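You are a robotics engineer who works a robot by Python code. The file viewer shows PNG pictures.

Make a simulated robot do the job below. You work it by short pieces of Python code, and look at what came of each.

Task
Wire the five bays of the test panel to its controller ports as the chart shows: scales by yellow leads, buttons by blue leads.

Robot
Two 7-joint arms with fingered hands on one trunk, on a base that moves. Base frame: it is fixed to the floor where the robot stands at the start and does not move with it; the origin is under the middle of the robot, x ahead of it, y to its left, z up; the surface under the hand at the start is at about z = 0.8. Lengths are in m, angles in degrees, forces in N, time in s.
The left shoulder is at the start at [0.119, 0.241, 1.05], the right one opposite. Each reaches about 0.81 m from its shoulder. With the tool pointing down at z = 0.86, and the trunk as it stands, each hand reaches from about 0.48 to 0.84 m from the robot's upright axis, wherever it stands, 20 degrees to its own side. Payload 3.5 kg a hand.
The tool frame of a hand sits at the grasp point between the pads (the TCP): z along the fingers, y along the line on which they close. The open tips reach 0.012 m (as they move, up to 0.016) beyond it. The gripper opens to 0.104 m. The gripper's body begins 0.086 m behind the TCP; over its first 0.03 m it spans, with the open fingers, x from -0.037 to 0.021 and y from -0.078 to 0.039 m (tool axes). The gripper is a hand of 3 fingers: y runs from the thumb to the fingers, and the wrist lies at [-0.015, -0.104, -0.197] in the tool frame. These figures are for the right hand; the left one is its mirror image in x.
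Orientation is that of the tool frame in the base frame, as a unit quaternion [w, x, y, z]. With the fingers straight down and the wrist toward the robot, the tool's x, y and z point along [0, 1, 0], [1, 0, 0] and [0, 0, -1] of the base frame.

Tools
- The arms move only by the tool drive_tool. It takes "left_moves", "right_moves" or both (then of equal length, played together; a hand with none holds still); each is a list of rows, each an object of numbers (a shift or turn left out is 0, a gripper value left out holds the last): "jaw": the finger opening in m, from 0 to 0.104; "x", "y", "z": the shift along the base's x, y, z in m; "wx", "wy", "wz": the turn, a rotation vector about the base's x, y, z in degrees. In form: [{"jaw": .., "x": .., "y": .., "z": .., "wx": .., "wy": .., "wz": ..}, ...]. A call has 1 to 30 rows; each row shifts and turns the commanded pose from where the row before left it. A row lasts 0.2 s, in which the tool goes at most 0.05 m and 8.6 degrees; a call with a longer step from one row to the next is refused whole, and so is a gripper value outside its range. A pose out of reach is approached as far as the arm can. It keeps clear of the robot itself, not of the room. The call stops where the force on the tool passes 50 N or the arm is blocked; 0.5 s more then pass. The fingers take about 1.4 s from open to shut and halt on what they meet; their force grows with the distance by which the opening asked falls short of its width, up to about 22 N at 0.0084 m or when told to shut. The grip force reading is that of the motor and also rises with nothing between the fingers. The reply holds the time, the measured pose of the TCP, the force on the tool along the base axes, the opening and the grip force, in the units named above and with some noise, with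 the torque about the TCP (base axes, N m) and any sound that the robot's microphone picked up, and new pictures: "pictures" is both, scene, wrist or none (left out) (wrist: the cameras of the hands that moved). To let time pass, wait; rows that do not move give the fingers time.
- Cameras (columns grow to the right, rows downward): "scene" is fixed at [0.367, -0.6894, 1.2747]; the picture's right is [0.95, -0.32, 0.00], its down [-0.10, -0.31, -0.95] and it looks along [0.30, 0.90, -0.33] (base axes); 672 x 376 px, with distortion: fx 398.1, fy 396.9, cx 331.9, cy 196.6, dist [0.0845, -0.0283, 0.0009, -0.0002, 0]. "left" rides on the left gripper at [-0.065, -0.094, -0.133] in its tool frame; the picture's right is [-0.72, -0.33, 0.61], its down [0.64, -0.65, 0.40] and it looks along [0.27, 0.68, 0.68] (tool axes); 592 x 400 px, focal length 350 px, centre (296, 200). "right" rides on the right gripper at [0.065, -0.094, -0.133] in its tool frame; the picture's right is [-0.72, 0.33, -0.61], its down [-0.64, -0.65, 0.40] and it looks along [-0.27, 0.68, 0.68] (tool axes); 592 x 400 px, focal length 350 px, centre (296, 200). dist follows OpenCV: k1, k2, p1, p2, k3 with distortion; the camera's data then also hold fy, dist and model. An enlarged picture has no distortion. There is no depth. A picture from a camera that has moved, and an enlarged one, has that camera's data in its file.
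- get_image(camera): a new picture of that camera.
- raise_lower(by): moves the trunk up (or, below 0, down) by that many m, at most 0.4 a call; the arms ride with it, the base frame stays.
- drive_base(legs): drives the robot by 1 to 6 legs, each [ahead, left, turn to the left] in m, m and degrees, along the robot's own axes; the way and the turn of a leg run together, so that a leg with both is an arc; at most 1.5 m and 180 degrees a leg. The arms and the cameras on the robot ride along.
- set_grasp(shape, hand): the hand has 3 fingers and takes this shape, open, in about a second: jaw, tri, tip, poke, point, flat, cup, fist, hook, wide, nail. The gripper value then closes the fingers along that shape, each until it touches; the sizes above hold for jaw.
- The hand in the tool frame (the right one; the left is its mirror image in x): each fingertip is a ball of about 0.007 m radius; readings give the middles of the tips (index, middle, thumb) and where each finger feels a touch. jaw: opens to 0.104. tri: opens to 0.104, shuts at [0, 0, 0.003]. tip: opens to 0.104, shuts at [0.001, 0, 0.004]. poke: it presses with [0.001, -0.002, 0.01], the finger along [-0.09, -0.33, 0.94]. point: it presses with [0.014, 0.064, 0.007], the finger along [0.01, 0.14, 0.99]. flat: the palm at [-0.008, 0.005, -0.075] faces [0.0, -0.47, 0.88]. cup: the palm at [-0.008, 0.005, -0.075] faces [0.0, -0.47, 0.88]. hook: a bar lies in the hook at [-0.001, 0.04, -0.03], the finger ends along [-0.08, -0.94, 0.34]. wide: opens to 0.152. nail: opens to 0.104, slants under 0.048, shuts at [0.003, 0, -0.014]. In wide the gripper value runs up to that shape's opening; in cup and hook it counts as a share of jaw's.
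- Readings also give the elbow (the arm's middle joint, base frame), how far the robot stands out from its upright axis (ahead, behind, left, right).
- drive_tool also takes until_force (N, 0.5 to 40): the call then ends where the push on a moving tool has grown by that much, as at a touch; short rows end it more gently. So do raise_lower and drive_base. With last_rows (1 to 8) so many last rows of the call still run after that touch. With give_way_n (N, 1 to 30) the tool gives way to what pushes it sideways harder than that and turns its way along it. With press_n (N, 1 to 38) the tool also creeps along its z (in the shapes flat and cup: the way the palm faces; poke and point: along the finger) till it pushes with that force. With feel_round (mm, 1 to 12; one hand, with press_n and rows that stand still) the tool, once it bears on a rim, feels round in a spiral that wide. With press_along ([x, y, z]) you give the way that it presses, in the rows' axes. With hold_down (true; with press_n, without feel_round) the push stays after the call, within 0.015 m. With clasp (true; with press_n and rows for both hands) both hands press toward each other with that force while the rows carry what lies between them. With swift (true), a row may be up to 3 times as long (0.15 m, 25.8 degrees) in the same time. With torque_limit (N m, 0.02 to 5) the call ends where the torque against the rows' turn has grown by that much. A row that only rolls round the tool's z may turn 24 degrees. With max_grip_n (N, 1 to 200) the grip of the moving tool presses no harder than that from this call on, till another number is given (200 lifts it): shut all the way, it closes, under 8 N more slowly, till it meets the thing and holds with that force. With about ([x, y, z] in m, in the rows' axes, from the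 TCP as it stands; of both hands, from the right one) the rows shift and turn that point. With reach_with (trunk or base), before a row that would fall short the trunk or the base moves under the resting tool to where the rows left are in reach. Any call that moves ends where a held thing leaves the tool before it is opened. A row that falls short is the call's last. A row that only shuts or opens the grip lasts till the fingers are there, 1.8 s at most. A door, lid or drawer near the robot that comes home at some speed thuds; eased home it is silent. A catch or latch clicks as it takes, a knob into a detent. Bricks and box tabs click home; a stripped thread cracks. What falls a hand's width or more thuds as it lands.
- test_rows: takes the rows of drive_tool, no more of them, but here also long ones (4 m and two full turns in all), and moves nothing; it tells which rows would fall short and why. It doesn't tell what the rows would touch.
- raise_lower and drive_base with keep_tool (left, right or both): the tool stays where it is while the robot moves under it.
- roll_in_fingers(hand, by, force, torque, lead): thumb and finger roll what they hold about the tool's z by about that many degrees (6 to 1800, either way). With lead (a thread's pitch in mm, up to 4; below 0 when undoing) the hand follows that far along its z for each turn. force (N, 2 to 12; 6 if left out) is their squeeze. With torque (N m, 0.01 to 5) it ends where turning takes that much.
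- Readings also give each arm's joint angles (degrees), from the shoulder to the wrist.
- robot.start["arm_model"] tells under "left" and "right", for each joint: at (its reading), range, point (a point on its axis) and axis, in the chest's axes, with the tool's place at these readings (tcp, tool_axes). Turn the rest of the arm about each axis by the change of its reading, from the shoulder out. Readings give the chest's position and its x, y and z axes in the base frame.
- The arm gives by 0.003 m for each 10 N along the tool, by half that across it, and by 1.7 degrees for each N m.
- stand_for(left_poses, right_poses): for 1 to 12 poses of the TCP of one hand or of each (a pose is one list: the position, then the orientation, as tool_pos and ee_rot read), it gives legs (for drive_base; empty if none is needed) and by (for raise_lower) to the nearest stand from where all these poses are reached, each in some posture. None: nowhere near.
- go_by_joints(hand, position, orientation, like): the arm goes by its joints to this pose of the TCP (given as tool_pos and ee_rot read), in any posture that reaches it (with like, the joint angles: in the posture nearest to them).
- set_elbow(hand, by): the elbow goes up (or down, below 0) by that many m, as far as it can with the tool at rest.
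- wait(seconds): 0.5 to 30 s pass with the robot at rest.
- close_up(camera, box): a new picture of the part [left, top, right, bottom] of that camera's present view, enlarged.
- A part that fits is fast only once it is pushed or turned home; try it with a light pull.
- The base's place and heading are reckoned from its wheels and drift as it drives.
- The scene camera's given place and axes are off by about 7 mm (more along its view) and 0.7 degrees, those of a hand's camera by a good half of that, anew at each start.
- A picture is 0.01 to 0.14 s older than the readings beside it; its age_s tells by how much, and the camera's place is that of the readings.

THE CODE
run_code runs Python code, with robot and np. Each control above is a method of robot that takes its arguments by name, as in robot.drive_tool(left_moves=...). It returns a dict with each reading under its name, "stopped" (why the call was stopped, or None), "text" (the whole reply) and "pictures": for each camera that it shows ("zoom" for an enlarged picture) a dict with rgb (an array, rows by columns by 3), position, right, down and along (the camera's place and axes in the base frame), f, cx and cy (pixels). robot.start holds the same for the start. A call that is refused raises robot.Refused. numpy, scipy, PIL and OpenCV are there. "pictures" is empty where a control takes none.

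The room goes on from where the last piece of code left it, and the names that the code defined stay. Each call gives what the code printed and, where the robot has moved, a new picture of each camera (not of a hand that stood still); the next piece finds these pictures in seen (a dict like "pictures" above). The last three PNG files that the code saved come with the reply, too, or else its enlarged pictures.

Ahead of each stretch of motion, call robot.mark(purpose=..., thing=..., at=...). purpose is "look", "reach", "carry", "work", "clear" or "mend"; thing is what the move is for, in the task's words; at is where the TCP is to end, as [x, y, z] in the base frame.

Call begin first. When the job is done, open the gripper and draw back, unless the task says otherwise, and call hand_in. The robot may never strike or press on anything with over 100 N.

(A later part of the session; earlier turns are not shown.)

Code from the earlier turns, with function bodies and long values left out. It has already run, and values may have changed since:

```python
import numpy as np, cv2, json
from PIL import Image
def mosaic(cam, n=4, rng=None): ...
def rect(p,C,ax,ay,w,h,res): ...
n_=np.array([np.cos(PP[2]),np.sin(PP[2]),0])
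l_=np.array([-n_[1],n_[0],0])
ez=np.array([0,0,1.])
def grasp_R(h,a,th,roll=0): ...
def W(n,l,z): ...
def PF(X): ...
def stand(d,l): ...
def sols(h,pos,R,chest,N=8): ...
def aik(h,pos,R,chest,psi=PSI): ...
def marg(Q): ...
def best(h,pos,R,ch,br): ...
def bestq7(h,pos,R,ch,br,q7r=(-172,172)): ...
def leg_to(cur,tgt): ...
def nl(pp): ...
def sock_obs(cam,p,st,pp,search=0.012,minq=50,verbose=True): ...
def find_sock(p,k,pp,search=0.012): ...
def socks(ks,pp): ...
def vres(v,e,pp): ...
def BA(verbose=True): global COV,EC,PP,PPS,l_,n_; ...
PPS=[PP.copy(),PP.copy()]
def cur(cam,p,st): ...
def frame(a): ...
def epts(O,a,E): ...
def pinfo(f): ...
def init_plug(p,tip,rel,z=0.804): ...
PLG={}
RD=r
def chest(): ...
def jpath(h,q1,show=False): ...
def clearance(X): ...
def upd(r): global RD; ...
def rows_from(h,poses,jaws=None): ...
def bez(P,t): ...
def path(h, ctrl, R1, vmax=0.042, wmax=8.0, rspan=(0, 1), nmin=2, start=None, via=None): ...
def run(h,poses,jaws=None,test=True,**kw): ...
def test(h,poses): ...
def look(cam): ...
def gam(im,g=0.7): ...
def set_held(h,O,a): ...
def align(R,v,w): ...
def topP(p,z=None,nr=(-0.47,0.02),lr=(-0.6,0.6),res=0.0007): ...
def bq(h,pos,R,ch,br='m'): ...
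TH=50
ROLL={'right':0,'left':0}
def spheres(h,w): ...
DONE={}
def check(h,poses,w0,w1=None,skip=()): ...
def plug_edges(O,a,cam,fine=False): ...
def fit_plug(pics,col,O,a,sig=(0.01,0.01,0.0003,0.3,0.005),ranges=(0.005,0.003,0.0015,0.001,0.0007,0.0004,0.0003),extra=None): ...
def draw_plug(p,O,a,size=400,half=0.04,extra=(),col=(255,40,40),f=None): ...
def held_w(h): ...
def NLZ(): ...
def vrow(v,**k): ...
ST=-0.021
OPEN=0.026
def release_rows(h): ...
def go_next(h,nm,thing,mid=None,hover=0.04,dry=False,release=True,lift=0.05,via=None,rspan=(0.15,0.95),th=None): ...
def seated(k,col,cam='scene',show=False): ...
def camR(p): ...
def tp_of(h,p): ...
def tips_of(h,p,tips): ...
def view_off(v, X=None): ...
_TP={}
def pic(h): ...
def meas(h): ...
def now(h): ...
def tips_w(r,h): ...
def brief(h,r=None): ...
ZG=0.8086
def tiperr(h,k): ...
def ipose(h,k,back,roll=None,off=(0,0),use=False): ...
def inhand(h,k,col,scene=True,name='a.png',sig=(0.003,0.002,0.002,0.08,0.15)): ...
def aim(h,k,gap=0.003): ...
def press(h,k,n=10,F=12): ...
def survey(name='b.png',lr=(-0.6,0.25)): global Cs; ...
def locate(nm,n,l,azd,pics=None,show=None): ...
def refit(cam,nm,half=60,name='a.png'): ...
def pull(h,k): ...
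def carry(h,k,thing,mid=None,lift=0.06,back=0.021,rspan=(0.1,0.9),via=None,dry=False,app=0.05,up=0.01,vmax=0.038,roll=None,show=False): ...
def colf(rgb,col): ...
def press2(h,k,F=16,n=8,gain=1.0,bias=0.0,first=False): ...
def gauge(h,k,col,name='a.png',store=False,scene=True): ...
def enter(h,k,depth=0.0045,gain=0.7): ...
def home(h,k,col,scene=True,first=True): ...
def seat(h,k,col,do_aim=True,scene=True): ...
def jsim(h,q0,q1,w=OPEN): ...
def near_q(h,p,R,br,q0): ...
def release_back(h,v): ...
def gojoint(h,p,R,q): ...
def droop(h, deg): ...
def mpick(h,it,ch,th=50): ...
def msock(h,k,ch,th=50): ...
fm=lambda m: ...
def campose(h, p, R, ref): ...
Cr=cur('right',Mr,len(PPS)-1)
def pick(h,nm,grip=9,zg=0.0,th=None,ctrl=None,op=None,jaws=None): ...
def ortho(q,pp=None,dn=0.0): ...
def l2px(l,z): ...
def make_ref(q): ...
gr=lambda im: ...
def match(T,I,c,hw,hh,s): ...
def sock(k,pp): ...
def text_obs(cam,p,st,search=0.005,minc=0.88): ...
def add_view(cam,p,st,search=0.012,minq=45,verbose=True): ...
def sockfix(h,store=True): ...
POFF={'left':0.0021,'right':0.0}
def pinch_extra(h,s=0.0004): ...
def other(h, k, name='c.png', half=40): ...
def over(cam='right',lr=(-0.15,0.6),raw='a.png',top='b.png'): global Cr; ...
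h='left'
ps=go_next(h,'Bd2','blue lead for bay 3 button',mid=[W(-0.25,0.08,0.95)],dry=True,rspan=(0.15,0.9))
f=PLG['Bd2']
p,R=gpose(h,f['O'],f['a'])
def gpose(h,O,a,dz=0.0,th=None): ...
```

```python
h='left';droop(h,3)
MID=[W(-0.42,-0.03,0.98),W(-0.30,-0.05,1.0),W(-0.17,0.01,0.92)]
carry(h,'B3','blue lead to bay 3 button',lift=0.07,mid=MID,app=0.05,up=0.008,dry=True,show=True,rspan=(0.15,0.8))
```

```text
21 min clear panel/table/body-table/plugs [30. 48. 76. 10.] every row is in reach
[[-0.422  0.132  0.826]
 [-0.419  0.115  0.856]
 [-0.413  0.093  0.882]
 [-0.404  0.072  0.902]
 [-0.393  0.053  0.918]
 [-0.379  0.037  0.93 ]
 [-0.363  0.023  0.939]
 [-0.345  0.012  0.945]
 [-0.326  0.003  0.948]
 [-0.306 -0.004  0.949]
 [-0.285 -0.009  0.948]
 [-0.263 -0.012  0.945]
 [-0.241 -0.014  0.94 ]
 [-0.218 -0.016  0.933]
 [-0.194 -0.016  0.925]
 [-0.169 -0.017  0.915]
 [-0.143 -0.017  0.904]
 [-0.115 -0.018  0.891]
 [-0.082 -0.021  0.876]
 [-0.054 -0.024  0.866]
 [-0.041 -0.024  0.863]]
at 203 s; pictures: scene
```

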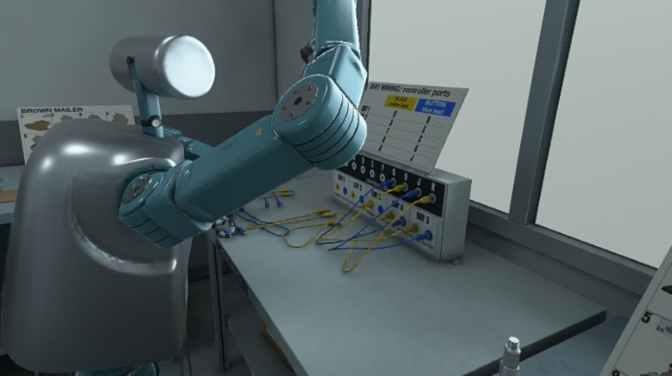

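```python
MID=[W(-0.42,-0.04,0.98),W(-0.30,-0.06,1.0),W(-0.15,0.06,0.92)]
r=carry(h,'B3','blue lead to bay 3 button',lift=0.07,mid=MID,app=0.05,up=0.008,rspan=(0.15,0.8))
_TP.clear();gauge(h,'B3','B',store=True);print(PF(RD['left_elbow']));over(raw='c.png',top=None or 'b.png')
```

```text
20 min clear panel/table/body-table/plugs [30. 49. 78. 10.] every row is in reach
t 207.9 stopped None | PF [-0.0408 -0.0246  0.8629] F [0.  0.2 0.6] w 0.0084 g 4.3 q [114, 26, -110, 88, 70, -20, -27] rd-pic [-1.6 -1.4  1.1] err [ 0.4 -0.1  0.1] 0.2
   > left_touch: [[-0.0012, 0.0061, 0.0046], -, [-0.0006, -0.0084, 0.0027]]
[[-0.0009, 0.0108, 0.0043], [0.0093, -0.0024, -0.0572], [0.0002, -0.0139, 0.0031]]
marks 12 true-reported [ 0.1  0.7 -0.1]
n [20, 10, 0, 15, 9, 10, 8] res [0.06, 0.08, None, -0.0, -0.17, 0.04, -0.02] 
  tip-socket (array([-11.3,   0.6,  -0.4]), array([-1.1, -0.4])) pinch s -16.5 over 2.2 side -2.4
[-0.3255  0.3031  1.0864]
at 208 s; pictures: scene, left, a.png, c.png, b.png
```

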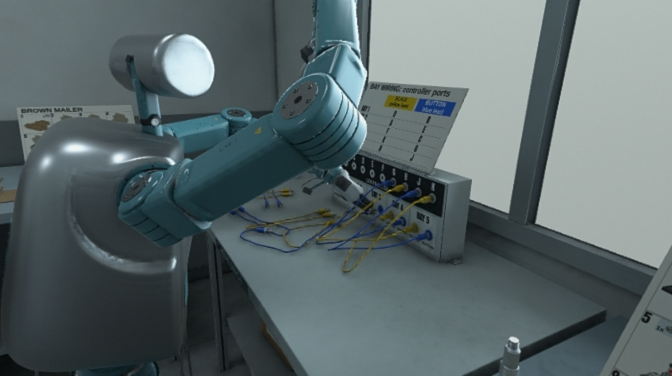

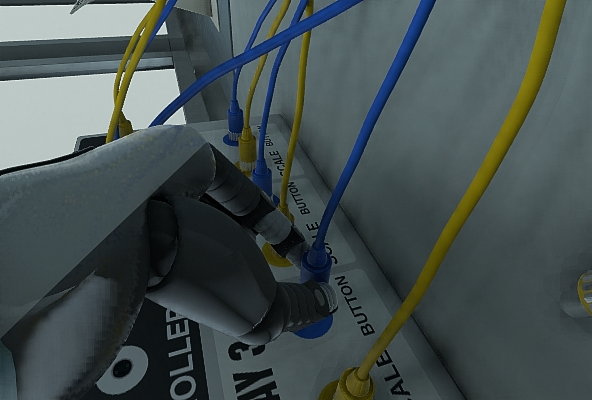

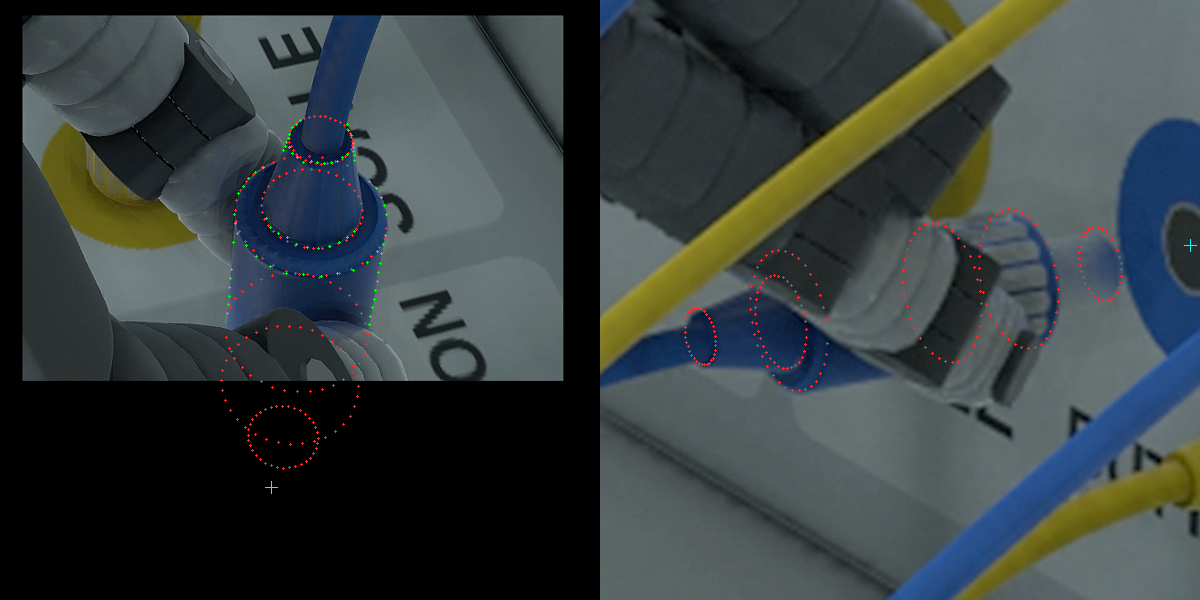

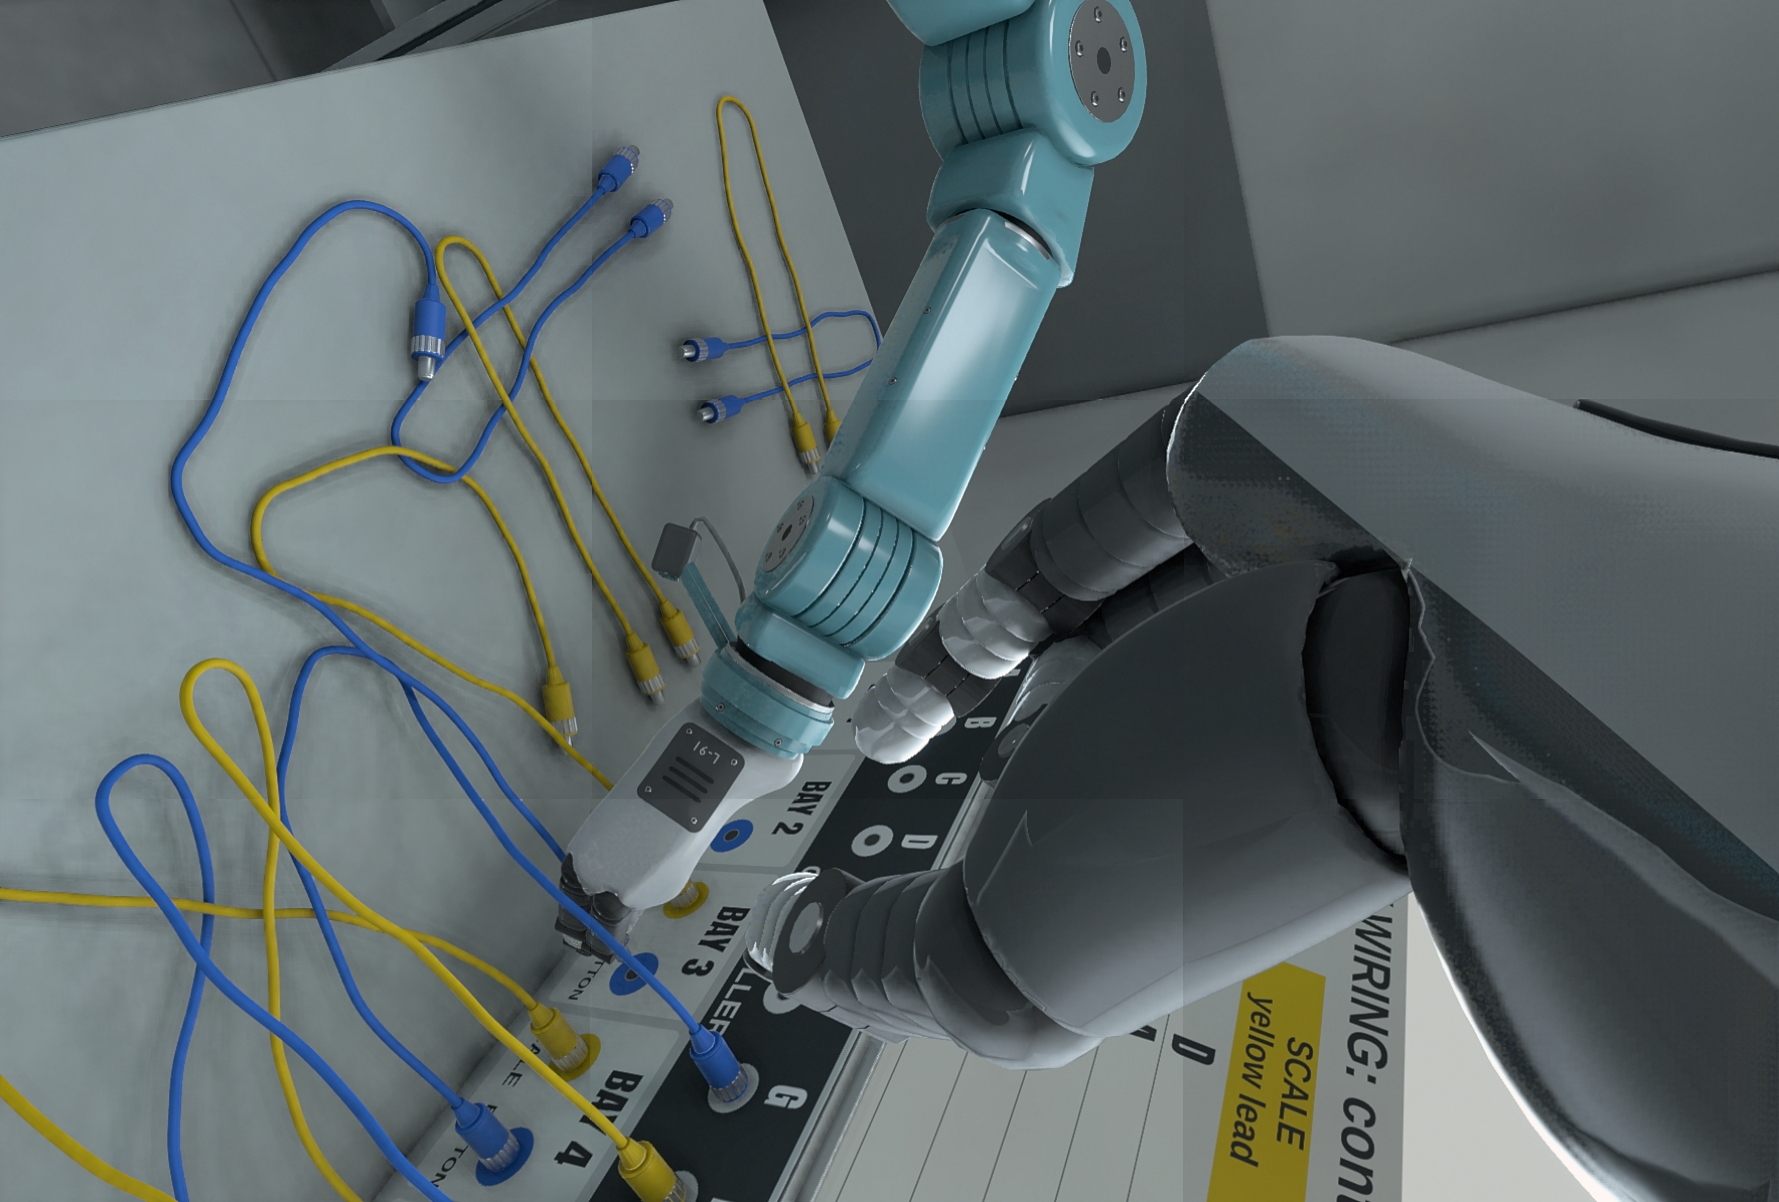

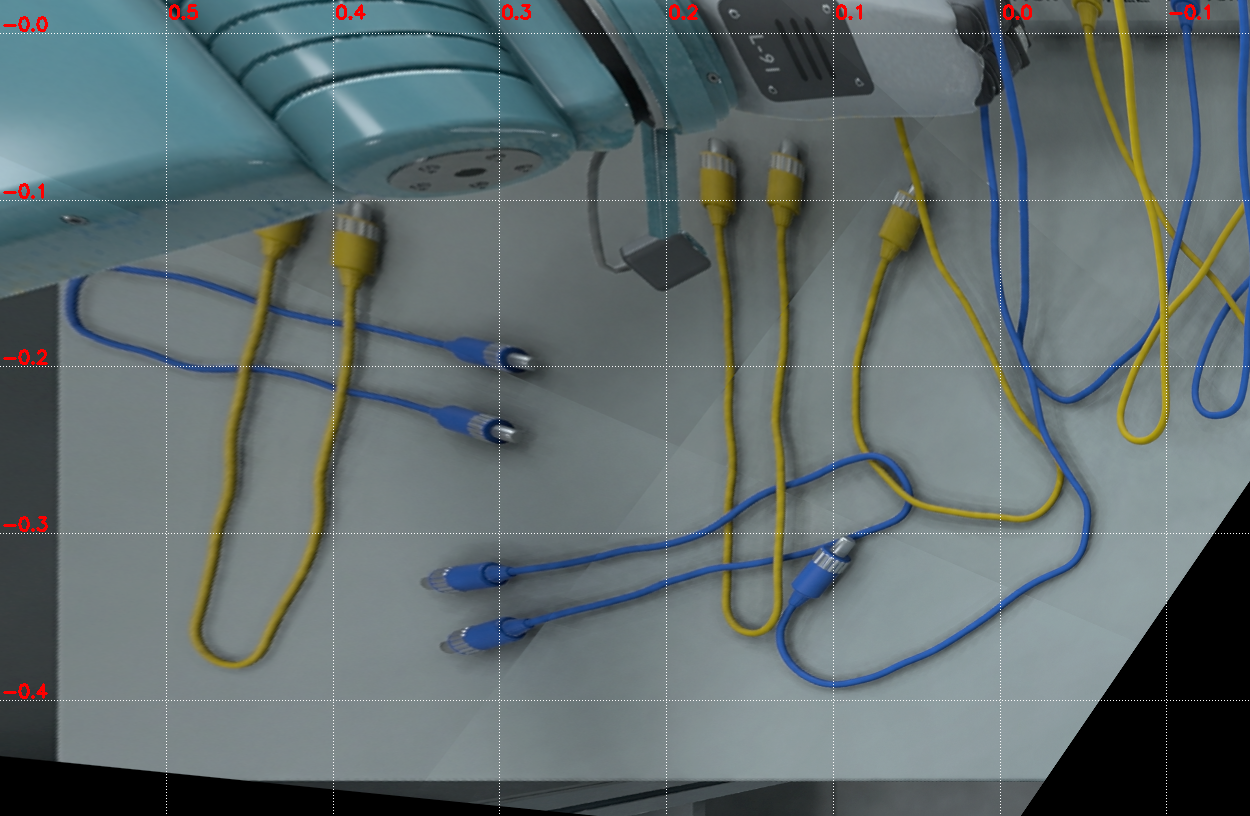

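```python
ok=seat('left','B3','B');print(ok)
if ok: DONE['B3']='Bd2'
```

```text
t 209.0 stopped None | PF [-0.0328 -0.0248  0.8619] F [-0.7 -0.4  0.2] w 0.0086 g 3.9 q [113, 25, -110, 86, 68, -20, -25] rd-pic [-0.9 -1.2  1.5] err [-0.3  0.9 -1.1] 0.3
   > left_touch: [[-0.0016, 0.0059, 0.0047], -, [-0.0001, -0.0087, 0.0023]]
marks 12 true-reported [-0.4 -0.1  0.2]
n [19, 10, 0, 16, 10, 10, 8] res [0.07, 0.06, None, -0.0, -0.14, 0.04, 0.01] 
  tip-socket (array([-3.8,  0.3, -1. ]), array([ 0.7, -0.4])) pinch s -16.5 over 2.1 side -2.3
t 210.5 stopped None | PF [-0.023  -0.0261  0.8632] F [-5.3  0.6 -0.1] w 0.0074 g 8.8 q [114, 24, -111, 83, 73, -19, -29] rd-pic [-3.9 -1.   0.7] 
   > left_touch: [[-0.0011, 0.0075, 0.0039], -, [-0.0003, -0.0086, 0.0036]]
(array([ 6. , -1. ,  0.3]), array([ 0.7, -0.3]))
marks 11 true-reported [-2.1  0.1 -0.5]
n [16, 10, 0, 16, 10, 9, 10] res [0.06, 0.05, None, 0.01, -0.02, 0.04, 0.0] 
  tip-socket (array([3.1, 0.2, 0.2]), array([3.4, 2.8])) pinch s -15.9 over 2.4 side -2.4
t 212.5 stopped None | PF [-0.0152 -0.0257  0.8646] F [-12.2  -0.5   0.4] w 0.0064 g 19.9 q [114, 23, -111, 80, 81, -18, -37] rd-pic [-3.1 -0.7  0.5] 
   > left_touch: [[-0.002, 0.0069, 0.0034], -, [-0.0026, -0.0081, 0.0023]]
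   > heard: snap
[[-0.0015, 0.0104, 0.0058], [0.0088, -0.0014, -0.0575], [-0.0025, -0.0122, 0.003]]
marks 12 true-reported [-1.3  0.5 -0.7]
n [12, 10, 0, 16, 10, 11, 9] res [0.03, 0.08, None, 0.01, 0.0, 0.04, -0.01] 
  tip-socket (array([10.4,  0.5,  0.2]), array([2.6, 0.4])) pinch s -14.5 over 1.4 side -2.4
t 213.7 stopped None | PF [-0.0195 -0.0234  0.8637] F [ 4.8 -2.1 -0.5] w 0.0057 g 20.4 q [114, 24, -111, 82, 76, -19, -32] rd-pic [ 0.3 -2.2  0.6] 
   > left_touch: [[-0.0009, 0.0071, 0.0052], -, [0.0004, -0.0074, 0.0031]]
pull moved [-0.9  0.8 -0.8] [[-0.0007, 0.0117, 0.0055], [0.0088, -0.0014, -0.0575], [0.0015, -0.0118, 0.0034]]
True
at 214 s; pictures: scene, left, b.png, c.png, a.png
```

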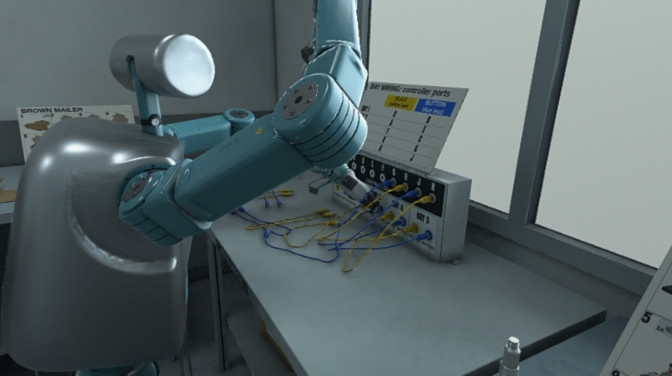

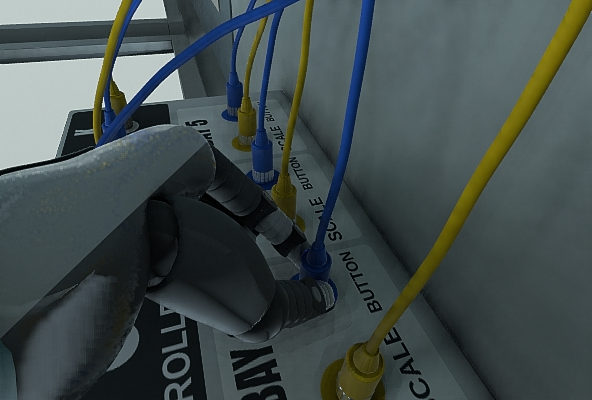

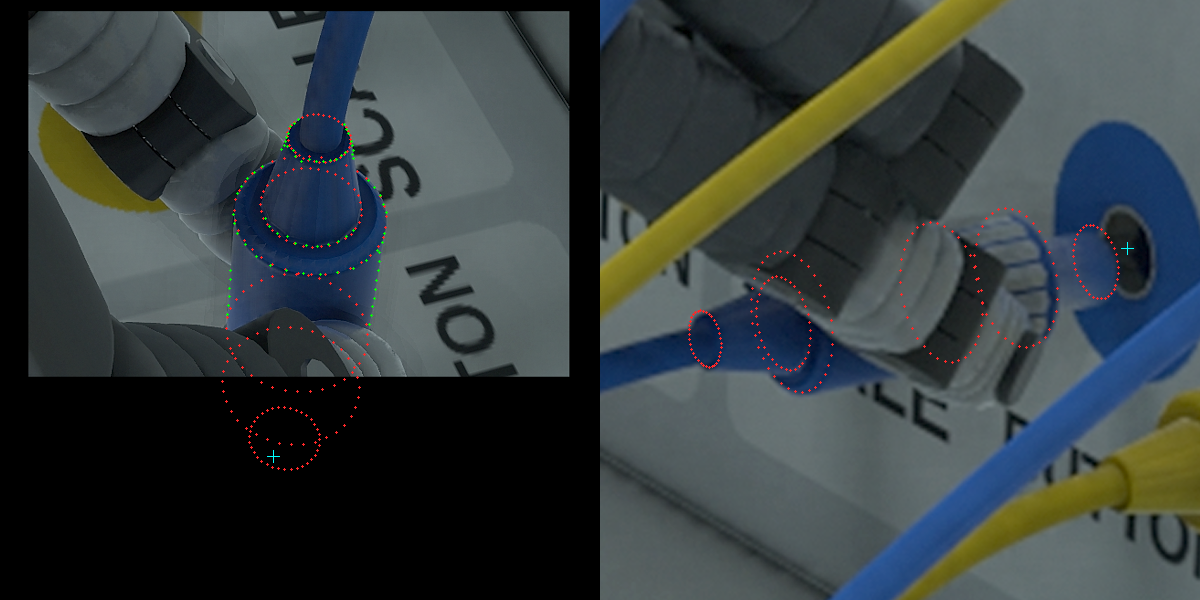

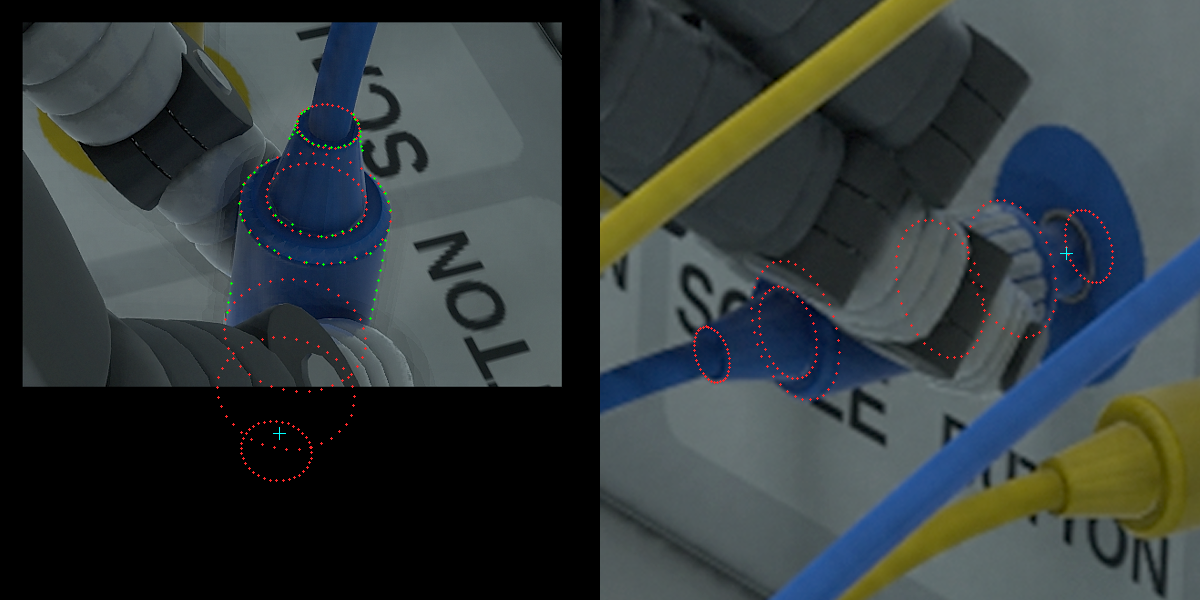

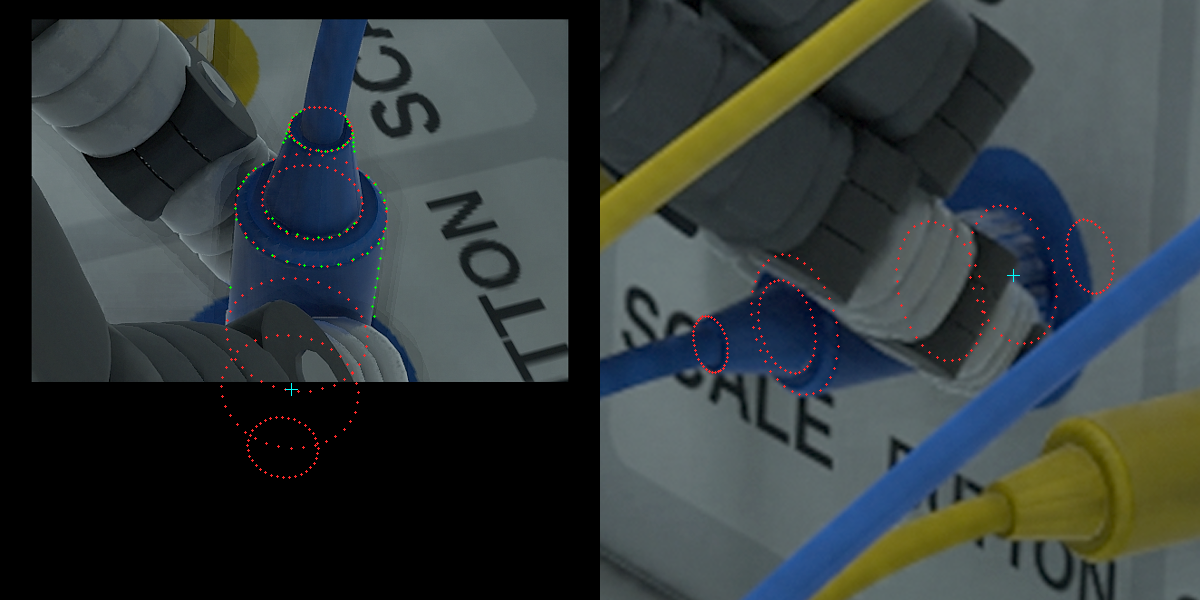

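```python
over(raw=None);Cl=cur('left',mosaic('left',3),len(PPS)-1);Cs=cur('scene',mosaic('scene',5,(150,130,470,300)),0)
im=locate('Y3b',-0.117,0.055,-22,pics=[Cr]);
def masks(p,col):
    return (np.clip(cv2.GaussianBlur(colf(p['rgb'],col),(0,0),0.8),0,1)>0.5).astype(np.uint8)*255
def slices(pics,col,ns,lr=(-0.1,0.2),zr=(0.79,0.98),res=0.0006):
    Ms_=[dict(p,rgb=masks(p,col) if len(col)==1 else np.maximum(masks(p,'Y'),masks(p,'B'))) for p in pics];out=[]
    for n in ns:
        ch=[rect(m,W(n,np.mean(lr),np.mean(zr)),-l_,ez,lr[1]-lr[0],zr[1]-zr[0],res) for m in Ms_]
        while len(ch)<3: ch.append(ch[0]*0)
        im=np.ascontiguousarray(np.stack(ch,-1))
        for y in np.arange(np.ceil(lr[0]*20)/20,lr[1],0.05):
            c=min(im.shape[1]-1,int((lr[1]-y)/res));im[::4,c]=160;cv2.putText(im,'%.2f'%y,(c+2,12),0,0.4,(255,255,255),1)
        for z in np.arange(0.8,zr[1],0.05):
            r=int((zr[1]-z)/res);im[r,::4]=160;cv2.putText(im,'%.2f'%z,(2,r-2),0,0.4,(255,255,255),1)
        cv2.putText(im,'n %.2f'%n,(60,40),0,0.7,(255,255,255),2);im[:,-1]=255;im[-1]=255;out.append(im)
    return out
s=slices([Cr,Cl,Cs],'Y',[-0.09,-0.11,-0.13,-0.15,-0.17,-0.19],lr=(-0.06,0.14),zr=(0.79,0.9),res=0.0004)
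Image.fromarray(np.vstack([np.hstack(s[:3]),np.hstack(s[3:])])).save('a.png');Image.fromarray(im).save('c.png')
```

```text
Y3b O [-0.1001  0.0496  0.805 ] az -27.2 pitch -0.0 n [23, 10, 10, 8, 0, 0, 0] res [-0.09, -0.1, -0.18, -0.14, None, None, None] sd [0.2 0.3 0.3 1.  0.2]
at 214 s; pictures: b.png, a.png, c.png
```

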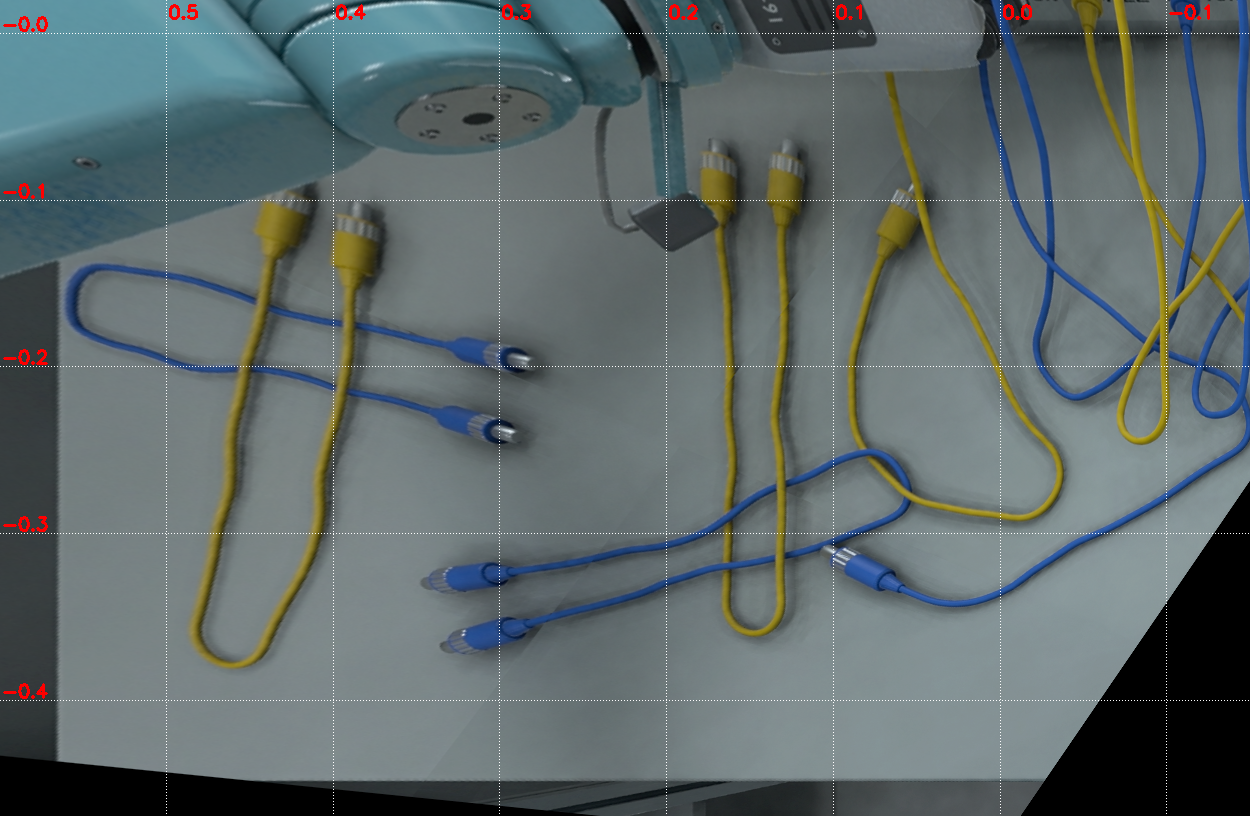

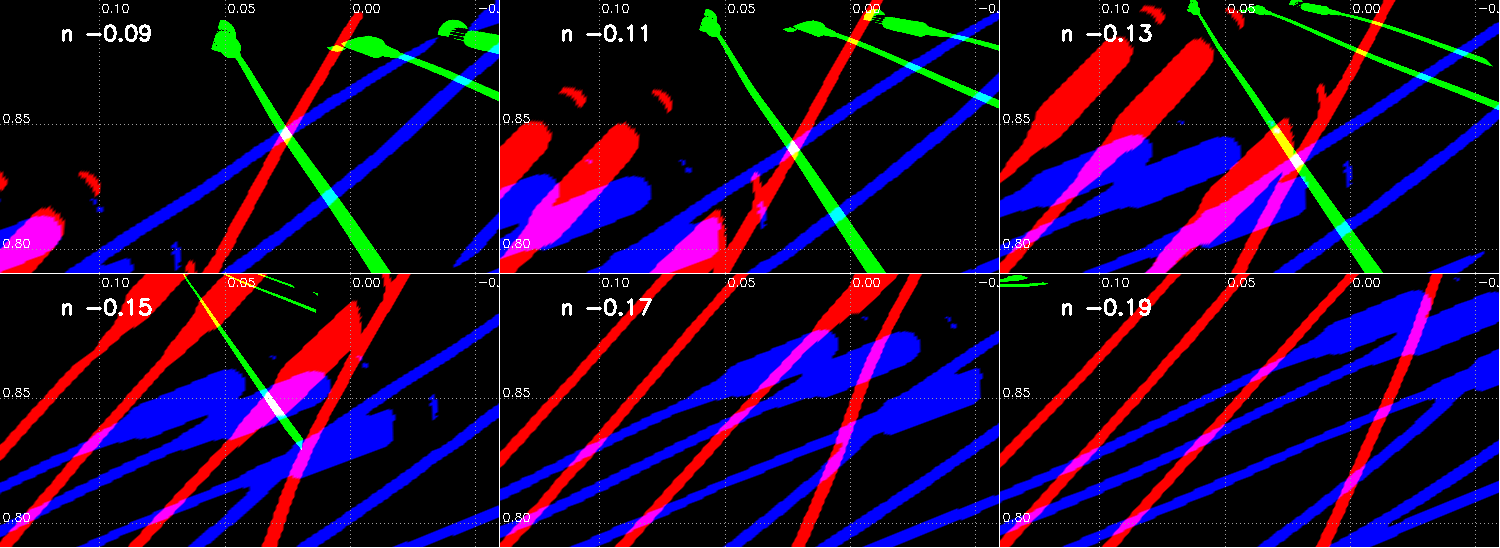

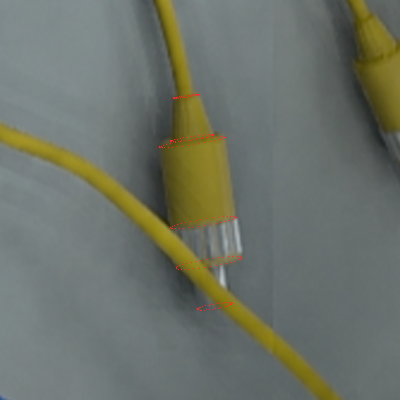

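```python
h='left';f=PLG['Y3b'];p1,R1=gpose(h,f['O'],f['a'],0.04);print(bq(h,p1,R1,chest()),bq(h,*gpose(h,f['O'],f['a']),chest()))
def go_next(h,nm,thing,mid=None,hover=0.04,dry=False,release=True,lift=0.05,via=None,rspan=(0.15,0.95),th=None,off=(0,0,0),show=False,top=0.04):
    f=PLG[nm];p1,R1=gpose(h,f['O'],f['a'],hover,th);p1=p1+NLZ()@np.array(off,float);p0,Ra=now(h)
    c=([p0-0.035*n_+[0,0,lift]] if release else [])+(list(mid) if mid is not None else [])+[p1+[0,0,top],p1]
    ps=path(h,c,R1,rspan=rspan,via=via);t=test(h,ps).split('\n')[0];print(len(ps),check(h,ps[1:],OPEN),t)
    if show: print(PF(np.array([x[0] for x in ps])).round(3))
    if dry or 'every row' not in t: return ps
    if release:
        robot.mark(purpose='clear',thing='plug just seated',at=ps[2][0].tolist())
        r=upd(robot.drive_tool(**{h+'_moves':[dict(jaw=OPEN)]}));print('opened',r[h+'_grip_width'],r['stopped'],r.get(h+'_touch'))
        ps=path(h,c,R1,rspan=rspan,via=via)
    robot.mark(purpose='reach',thing=thing,at=gpose(h,f['O'],f['a'])[0].tolist())
    return run(h,ps)
r=go_next(h,'Y3b','yellow lead of bay 3, free end',lift=0.065,off=(0,0.006,0),show=True)
print(PF(RD['left_elbow']));refit(h,'Y3b');over(raw=None)
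```

```text
(44, [66, 42, -47, 99, 94, -55, -98], [-0.41, 0.38, 0.92], 59) (47, [66, 43, -53, 97, 97, -49, -103], [-0.42, 0.39, 0.92], 65)
7 min clear panel/table/body-table/plugs [42. 40. 68. 19.] every row is in reach
[[-0.03  -0.021  0.879]
 [-0.054 -0.006  0.896]
 [-0.074  0.013  0.897]
 [-0.092  0.033  0.891]
 [-0.107  0.051  0.878]
 [-0.116  0.064  0.861]
 [-0.118  0.066  0.849]]
opened 0.0274 None None
t 217.5 stopped None | PF [-0.1218  0.0663  0.8482] F [-0.5 -0.2 -0.8] w 0.0274 g 0.0 q [97, 52, -91, 100, 121, -32, -109] rd-pic [-0.4 -0.2  0.2] err [-3.6 -0.2 -0.4] 0.4
[-0.4019  0.4171  1.0213]
Y3b O [-0.1015  0.0484  0.8053] az -26.6 pitch 0.4 n [15, 9, 9, 16, 9, 10, 11] res [0.02, 0.01, 0.04, 0.0, -0.18, 0.0, 0.03] sd [0.6 0.4 0.3 0.3 0.3] moved [-1.3 -1.2  0.3]
at 218 s; pictures: scene, left, a.png, b.png
```

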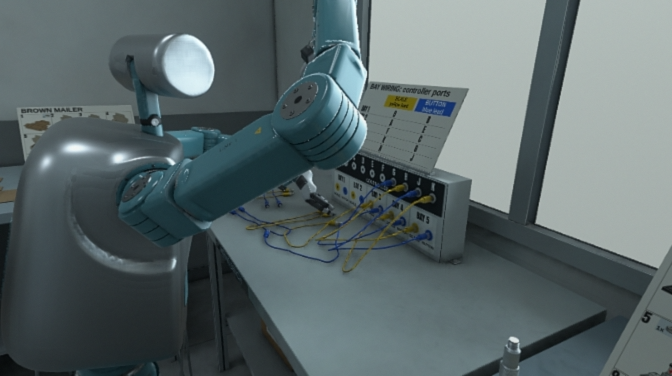

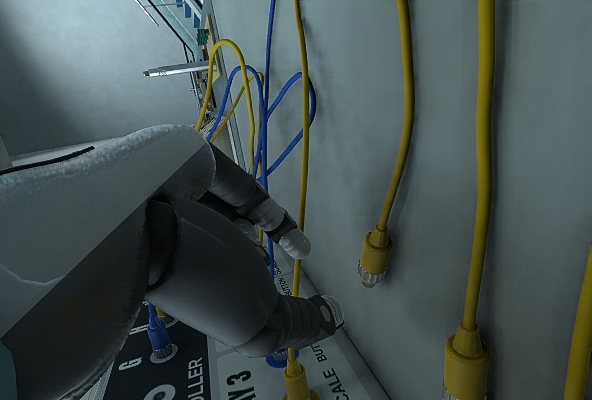

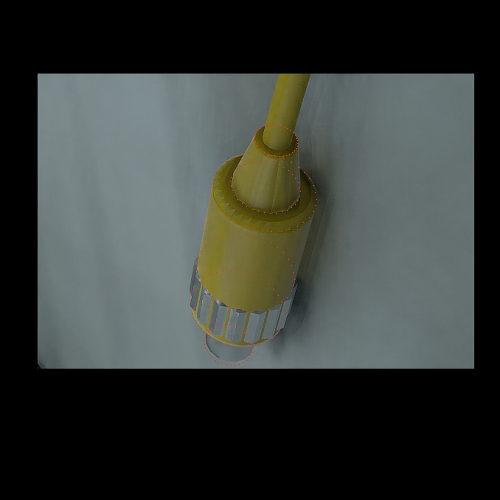

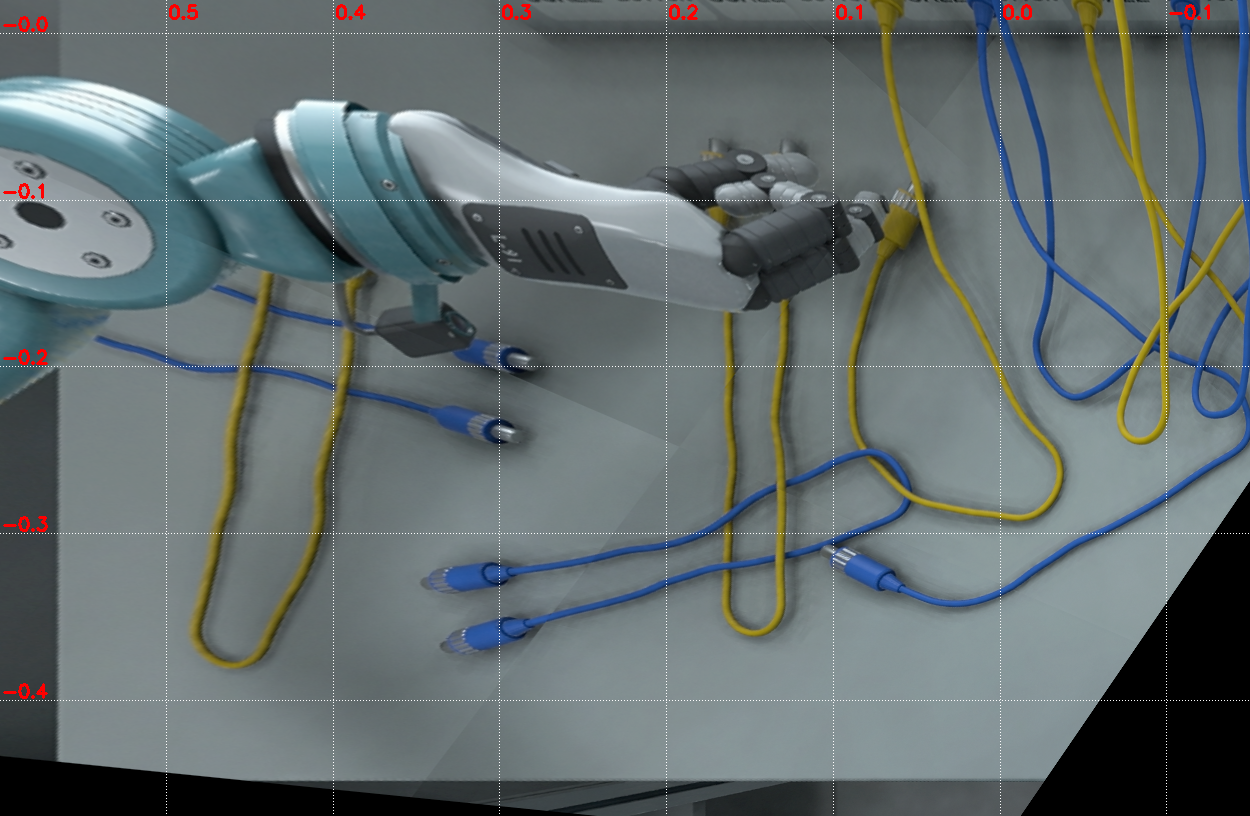

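```python
pick('left','Y3b');print(PF(RD['left_elbow']))
```

```text
t 218.6 stopped None | PF [-0.1184  0.0599  0.8102] F [0.4 0.6 0.3] w 0.0274 g 0.1 q [93, 50, -93, 98, 121, -28, -112] rd-pic [-0.9 -2.5 -0. ] err [1.1 0.8 1.4] 0.5
short of aim [-1.1 -0.8 -1.4]
t 219.9 stopped None | PF [-0.1185  0.0585  0.8103] F [-0.8 -1.6  4.6] w 0.007 g 9.0 q [93, 50, -92, 98, 121, -28, -112] rd-pic [-2.8 -1.9 -0.4] 
   > left_touch: [[-0.0024, 0.0106, 0.0095], -, [-0.0009, -0.008, 0.0042]]
[[0.0007, 0.0117, 0.0046], [0.0089, -0.0029, -0.0467], [-0.0001, -0.0147, 0.0029]]
O [-0.1014  0.0497  0.8059] az -27.1 pitch -0.4 n [12, 5, 0, 9, 10, 11, 7] res [-0.03, 0.12, None, 0.02, -0.07, 0.06, -0.01] sd [0.7 0.4 0.2 0.7 0.4] 
 pinch s -16.2 over 2.1 side -1.6
[-0.3956  0.4067  1.0062]
at 220 s; pictures: scene, left, a.png
```

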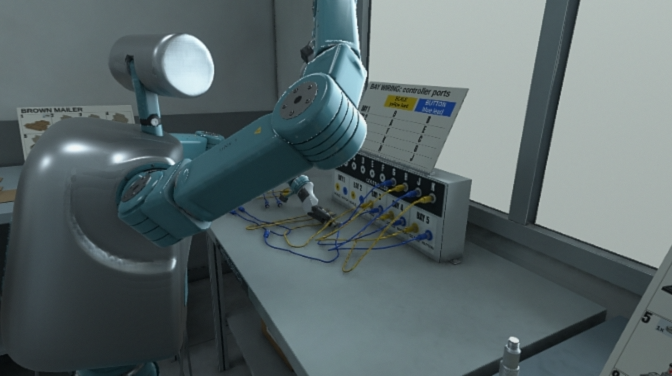

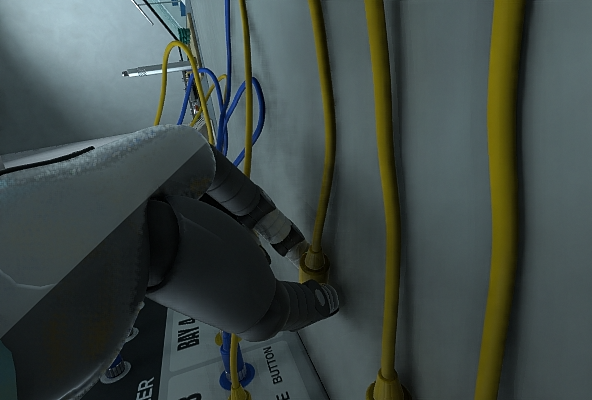

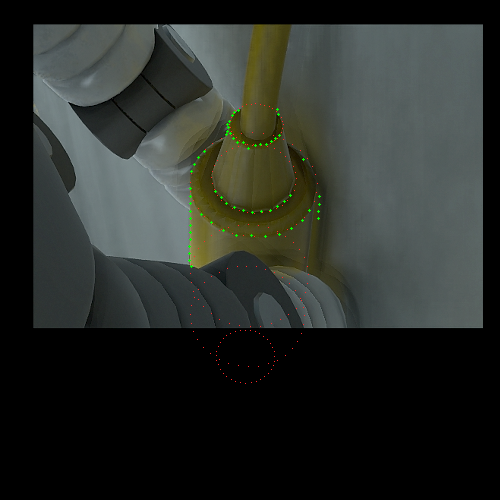

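```python
h='left';droop(h,4)
r=carry(h,'F','yellow lead of bay 3 to port F',lift=0.12,app=0.055,up=0.015,show=True)
_TP.clear();gauge(h,'F','Y',store=True);print(PF(RD['left_elbow']));over(raw='c.png')
```

```text
9 min clear panel/table/body-table/plugs [30. 51. 79. 12.] every row is in reach
[[-0.118  0.058  0.826]
 [-0.117  0.054  0.859]
 [-0.114  0.044  0.889]
 [-0.108  0.032  0.915]
 [-0.101  0.017  0.936]
 [-0.09   0.002  0.952]
 [-0.074 -0.014  0.962]
 [-0.052 -0.024  0.965]
 [-0.04  -0.026  0.962]]
t 222.3 stopped None | PF [-0.0416 -0.0249  0.96  ] F [-0.3 -0.4  0.1] w 0.0092 g 3.6 q [129, 25, -113, 89, 87, -24, -31] rd-pic [-1.5 -1.8  0.2] err [-1.6  1.  -2.4] 0.2
   > left_touch: [[-0.0016, 0.008, 0.0035], -, [-0.0011, -0.0072, 0.0022]]
[[-0.0009, 0.0122, 0.0054], [0.0077, -0.0026, -0.0561], [-0.0012, -0.013, 0.0024]]
marks 21 true-reported [ 0.6  1.3 -0.3]
n [22, 10, 0, 15, 10, 11, 8] res [0.04, -0.02, None, -0.0, -0.14, 0.02, -0.12] 
  tip-socket (array([-10.4,   1.7,  -1.8]), array([1.4, 3.6])) pinch s -18.1 over 1.9 side -1.9
[-0.3419  0.2939  1.1551]
at 223 s; pictures: scene, left, a.png, c.png, b.png
```

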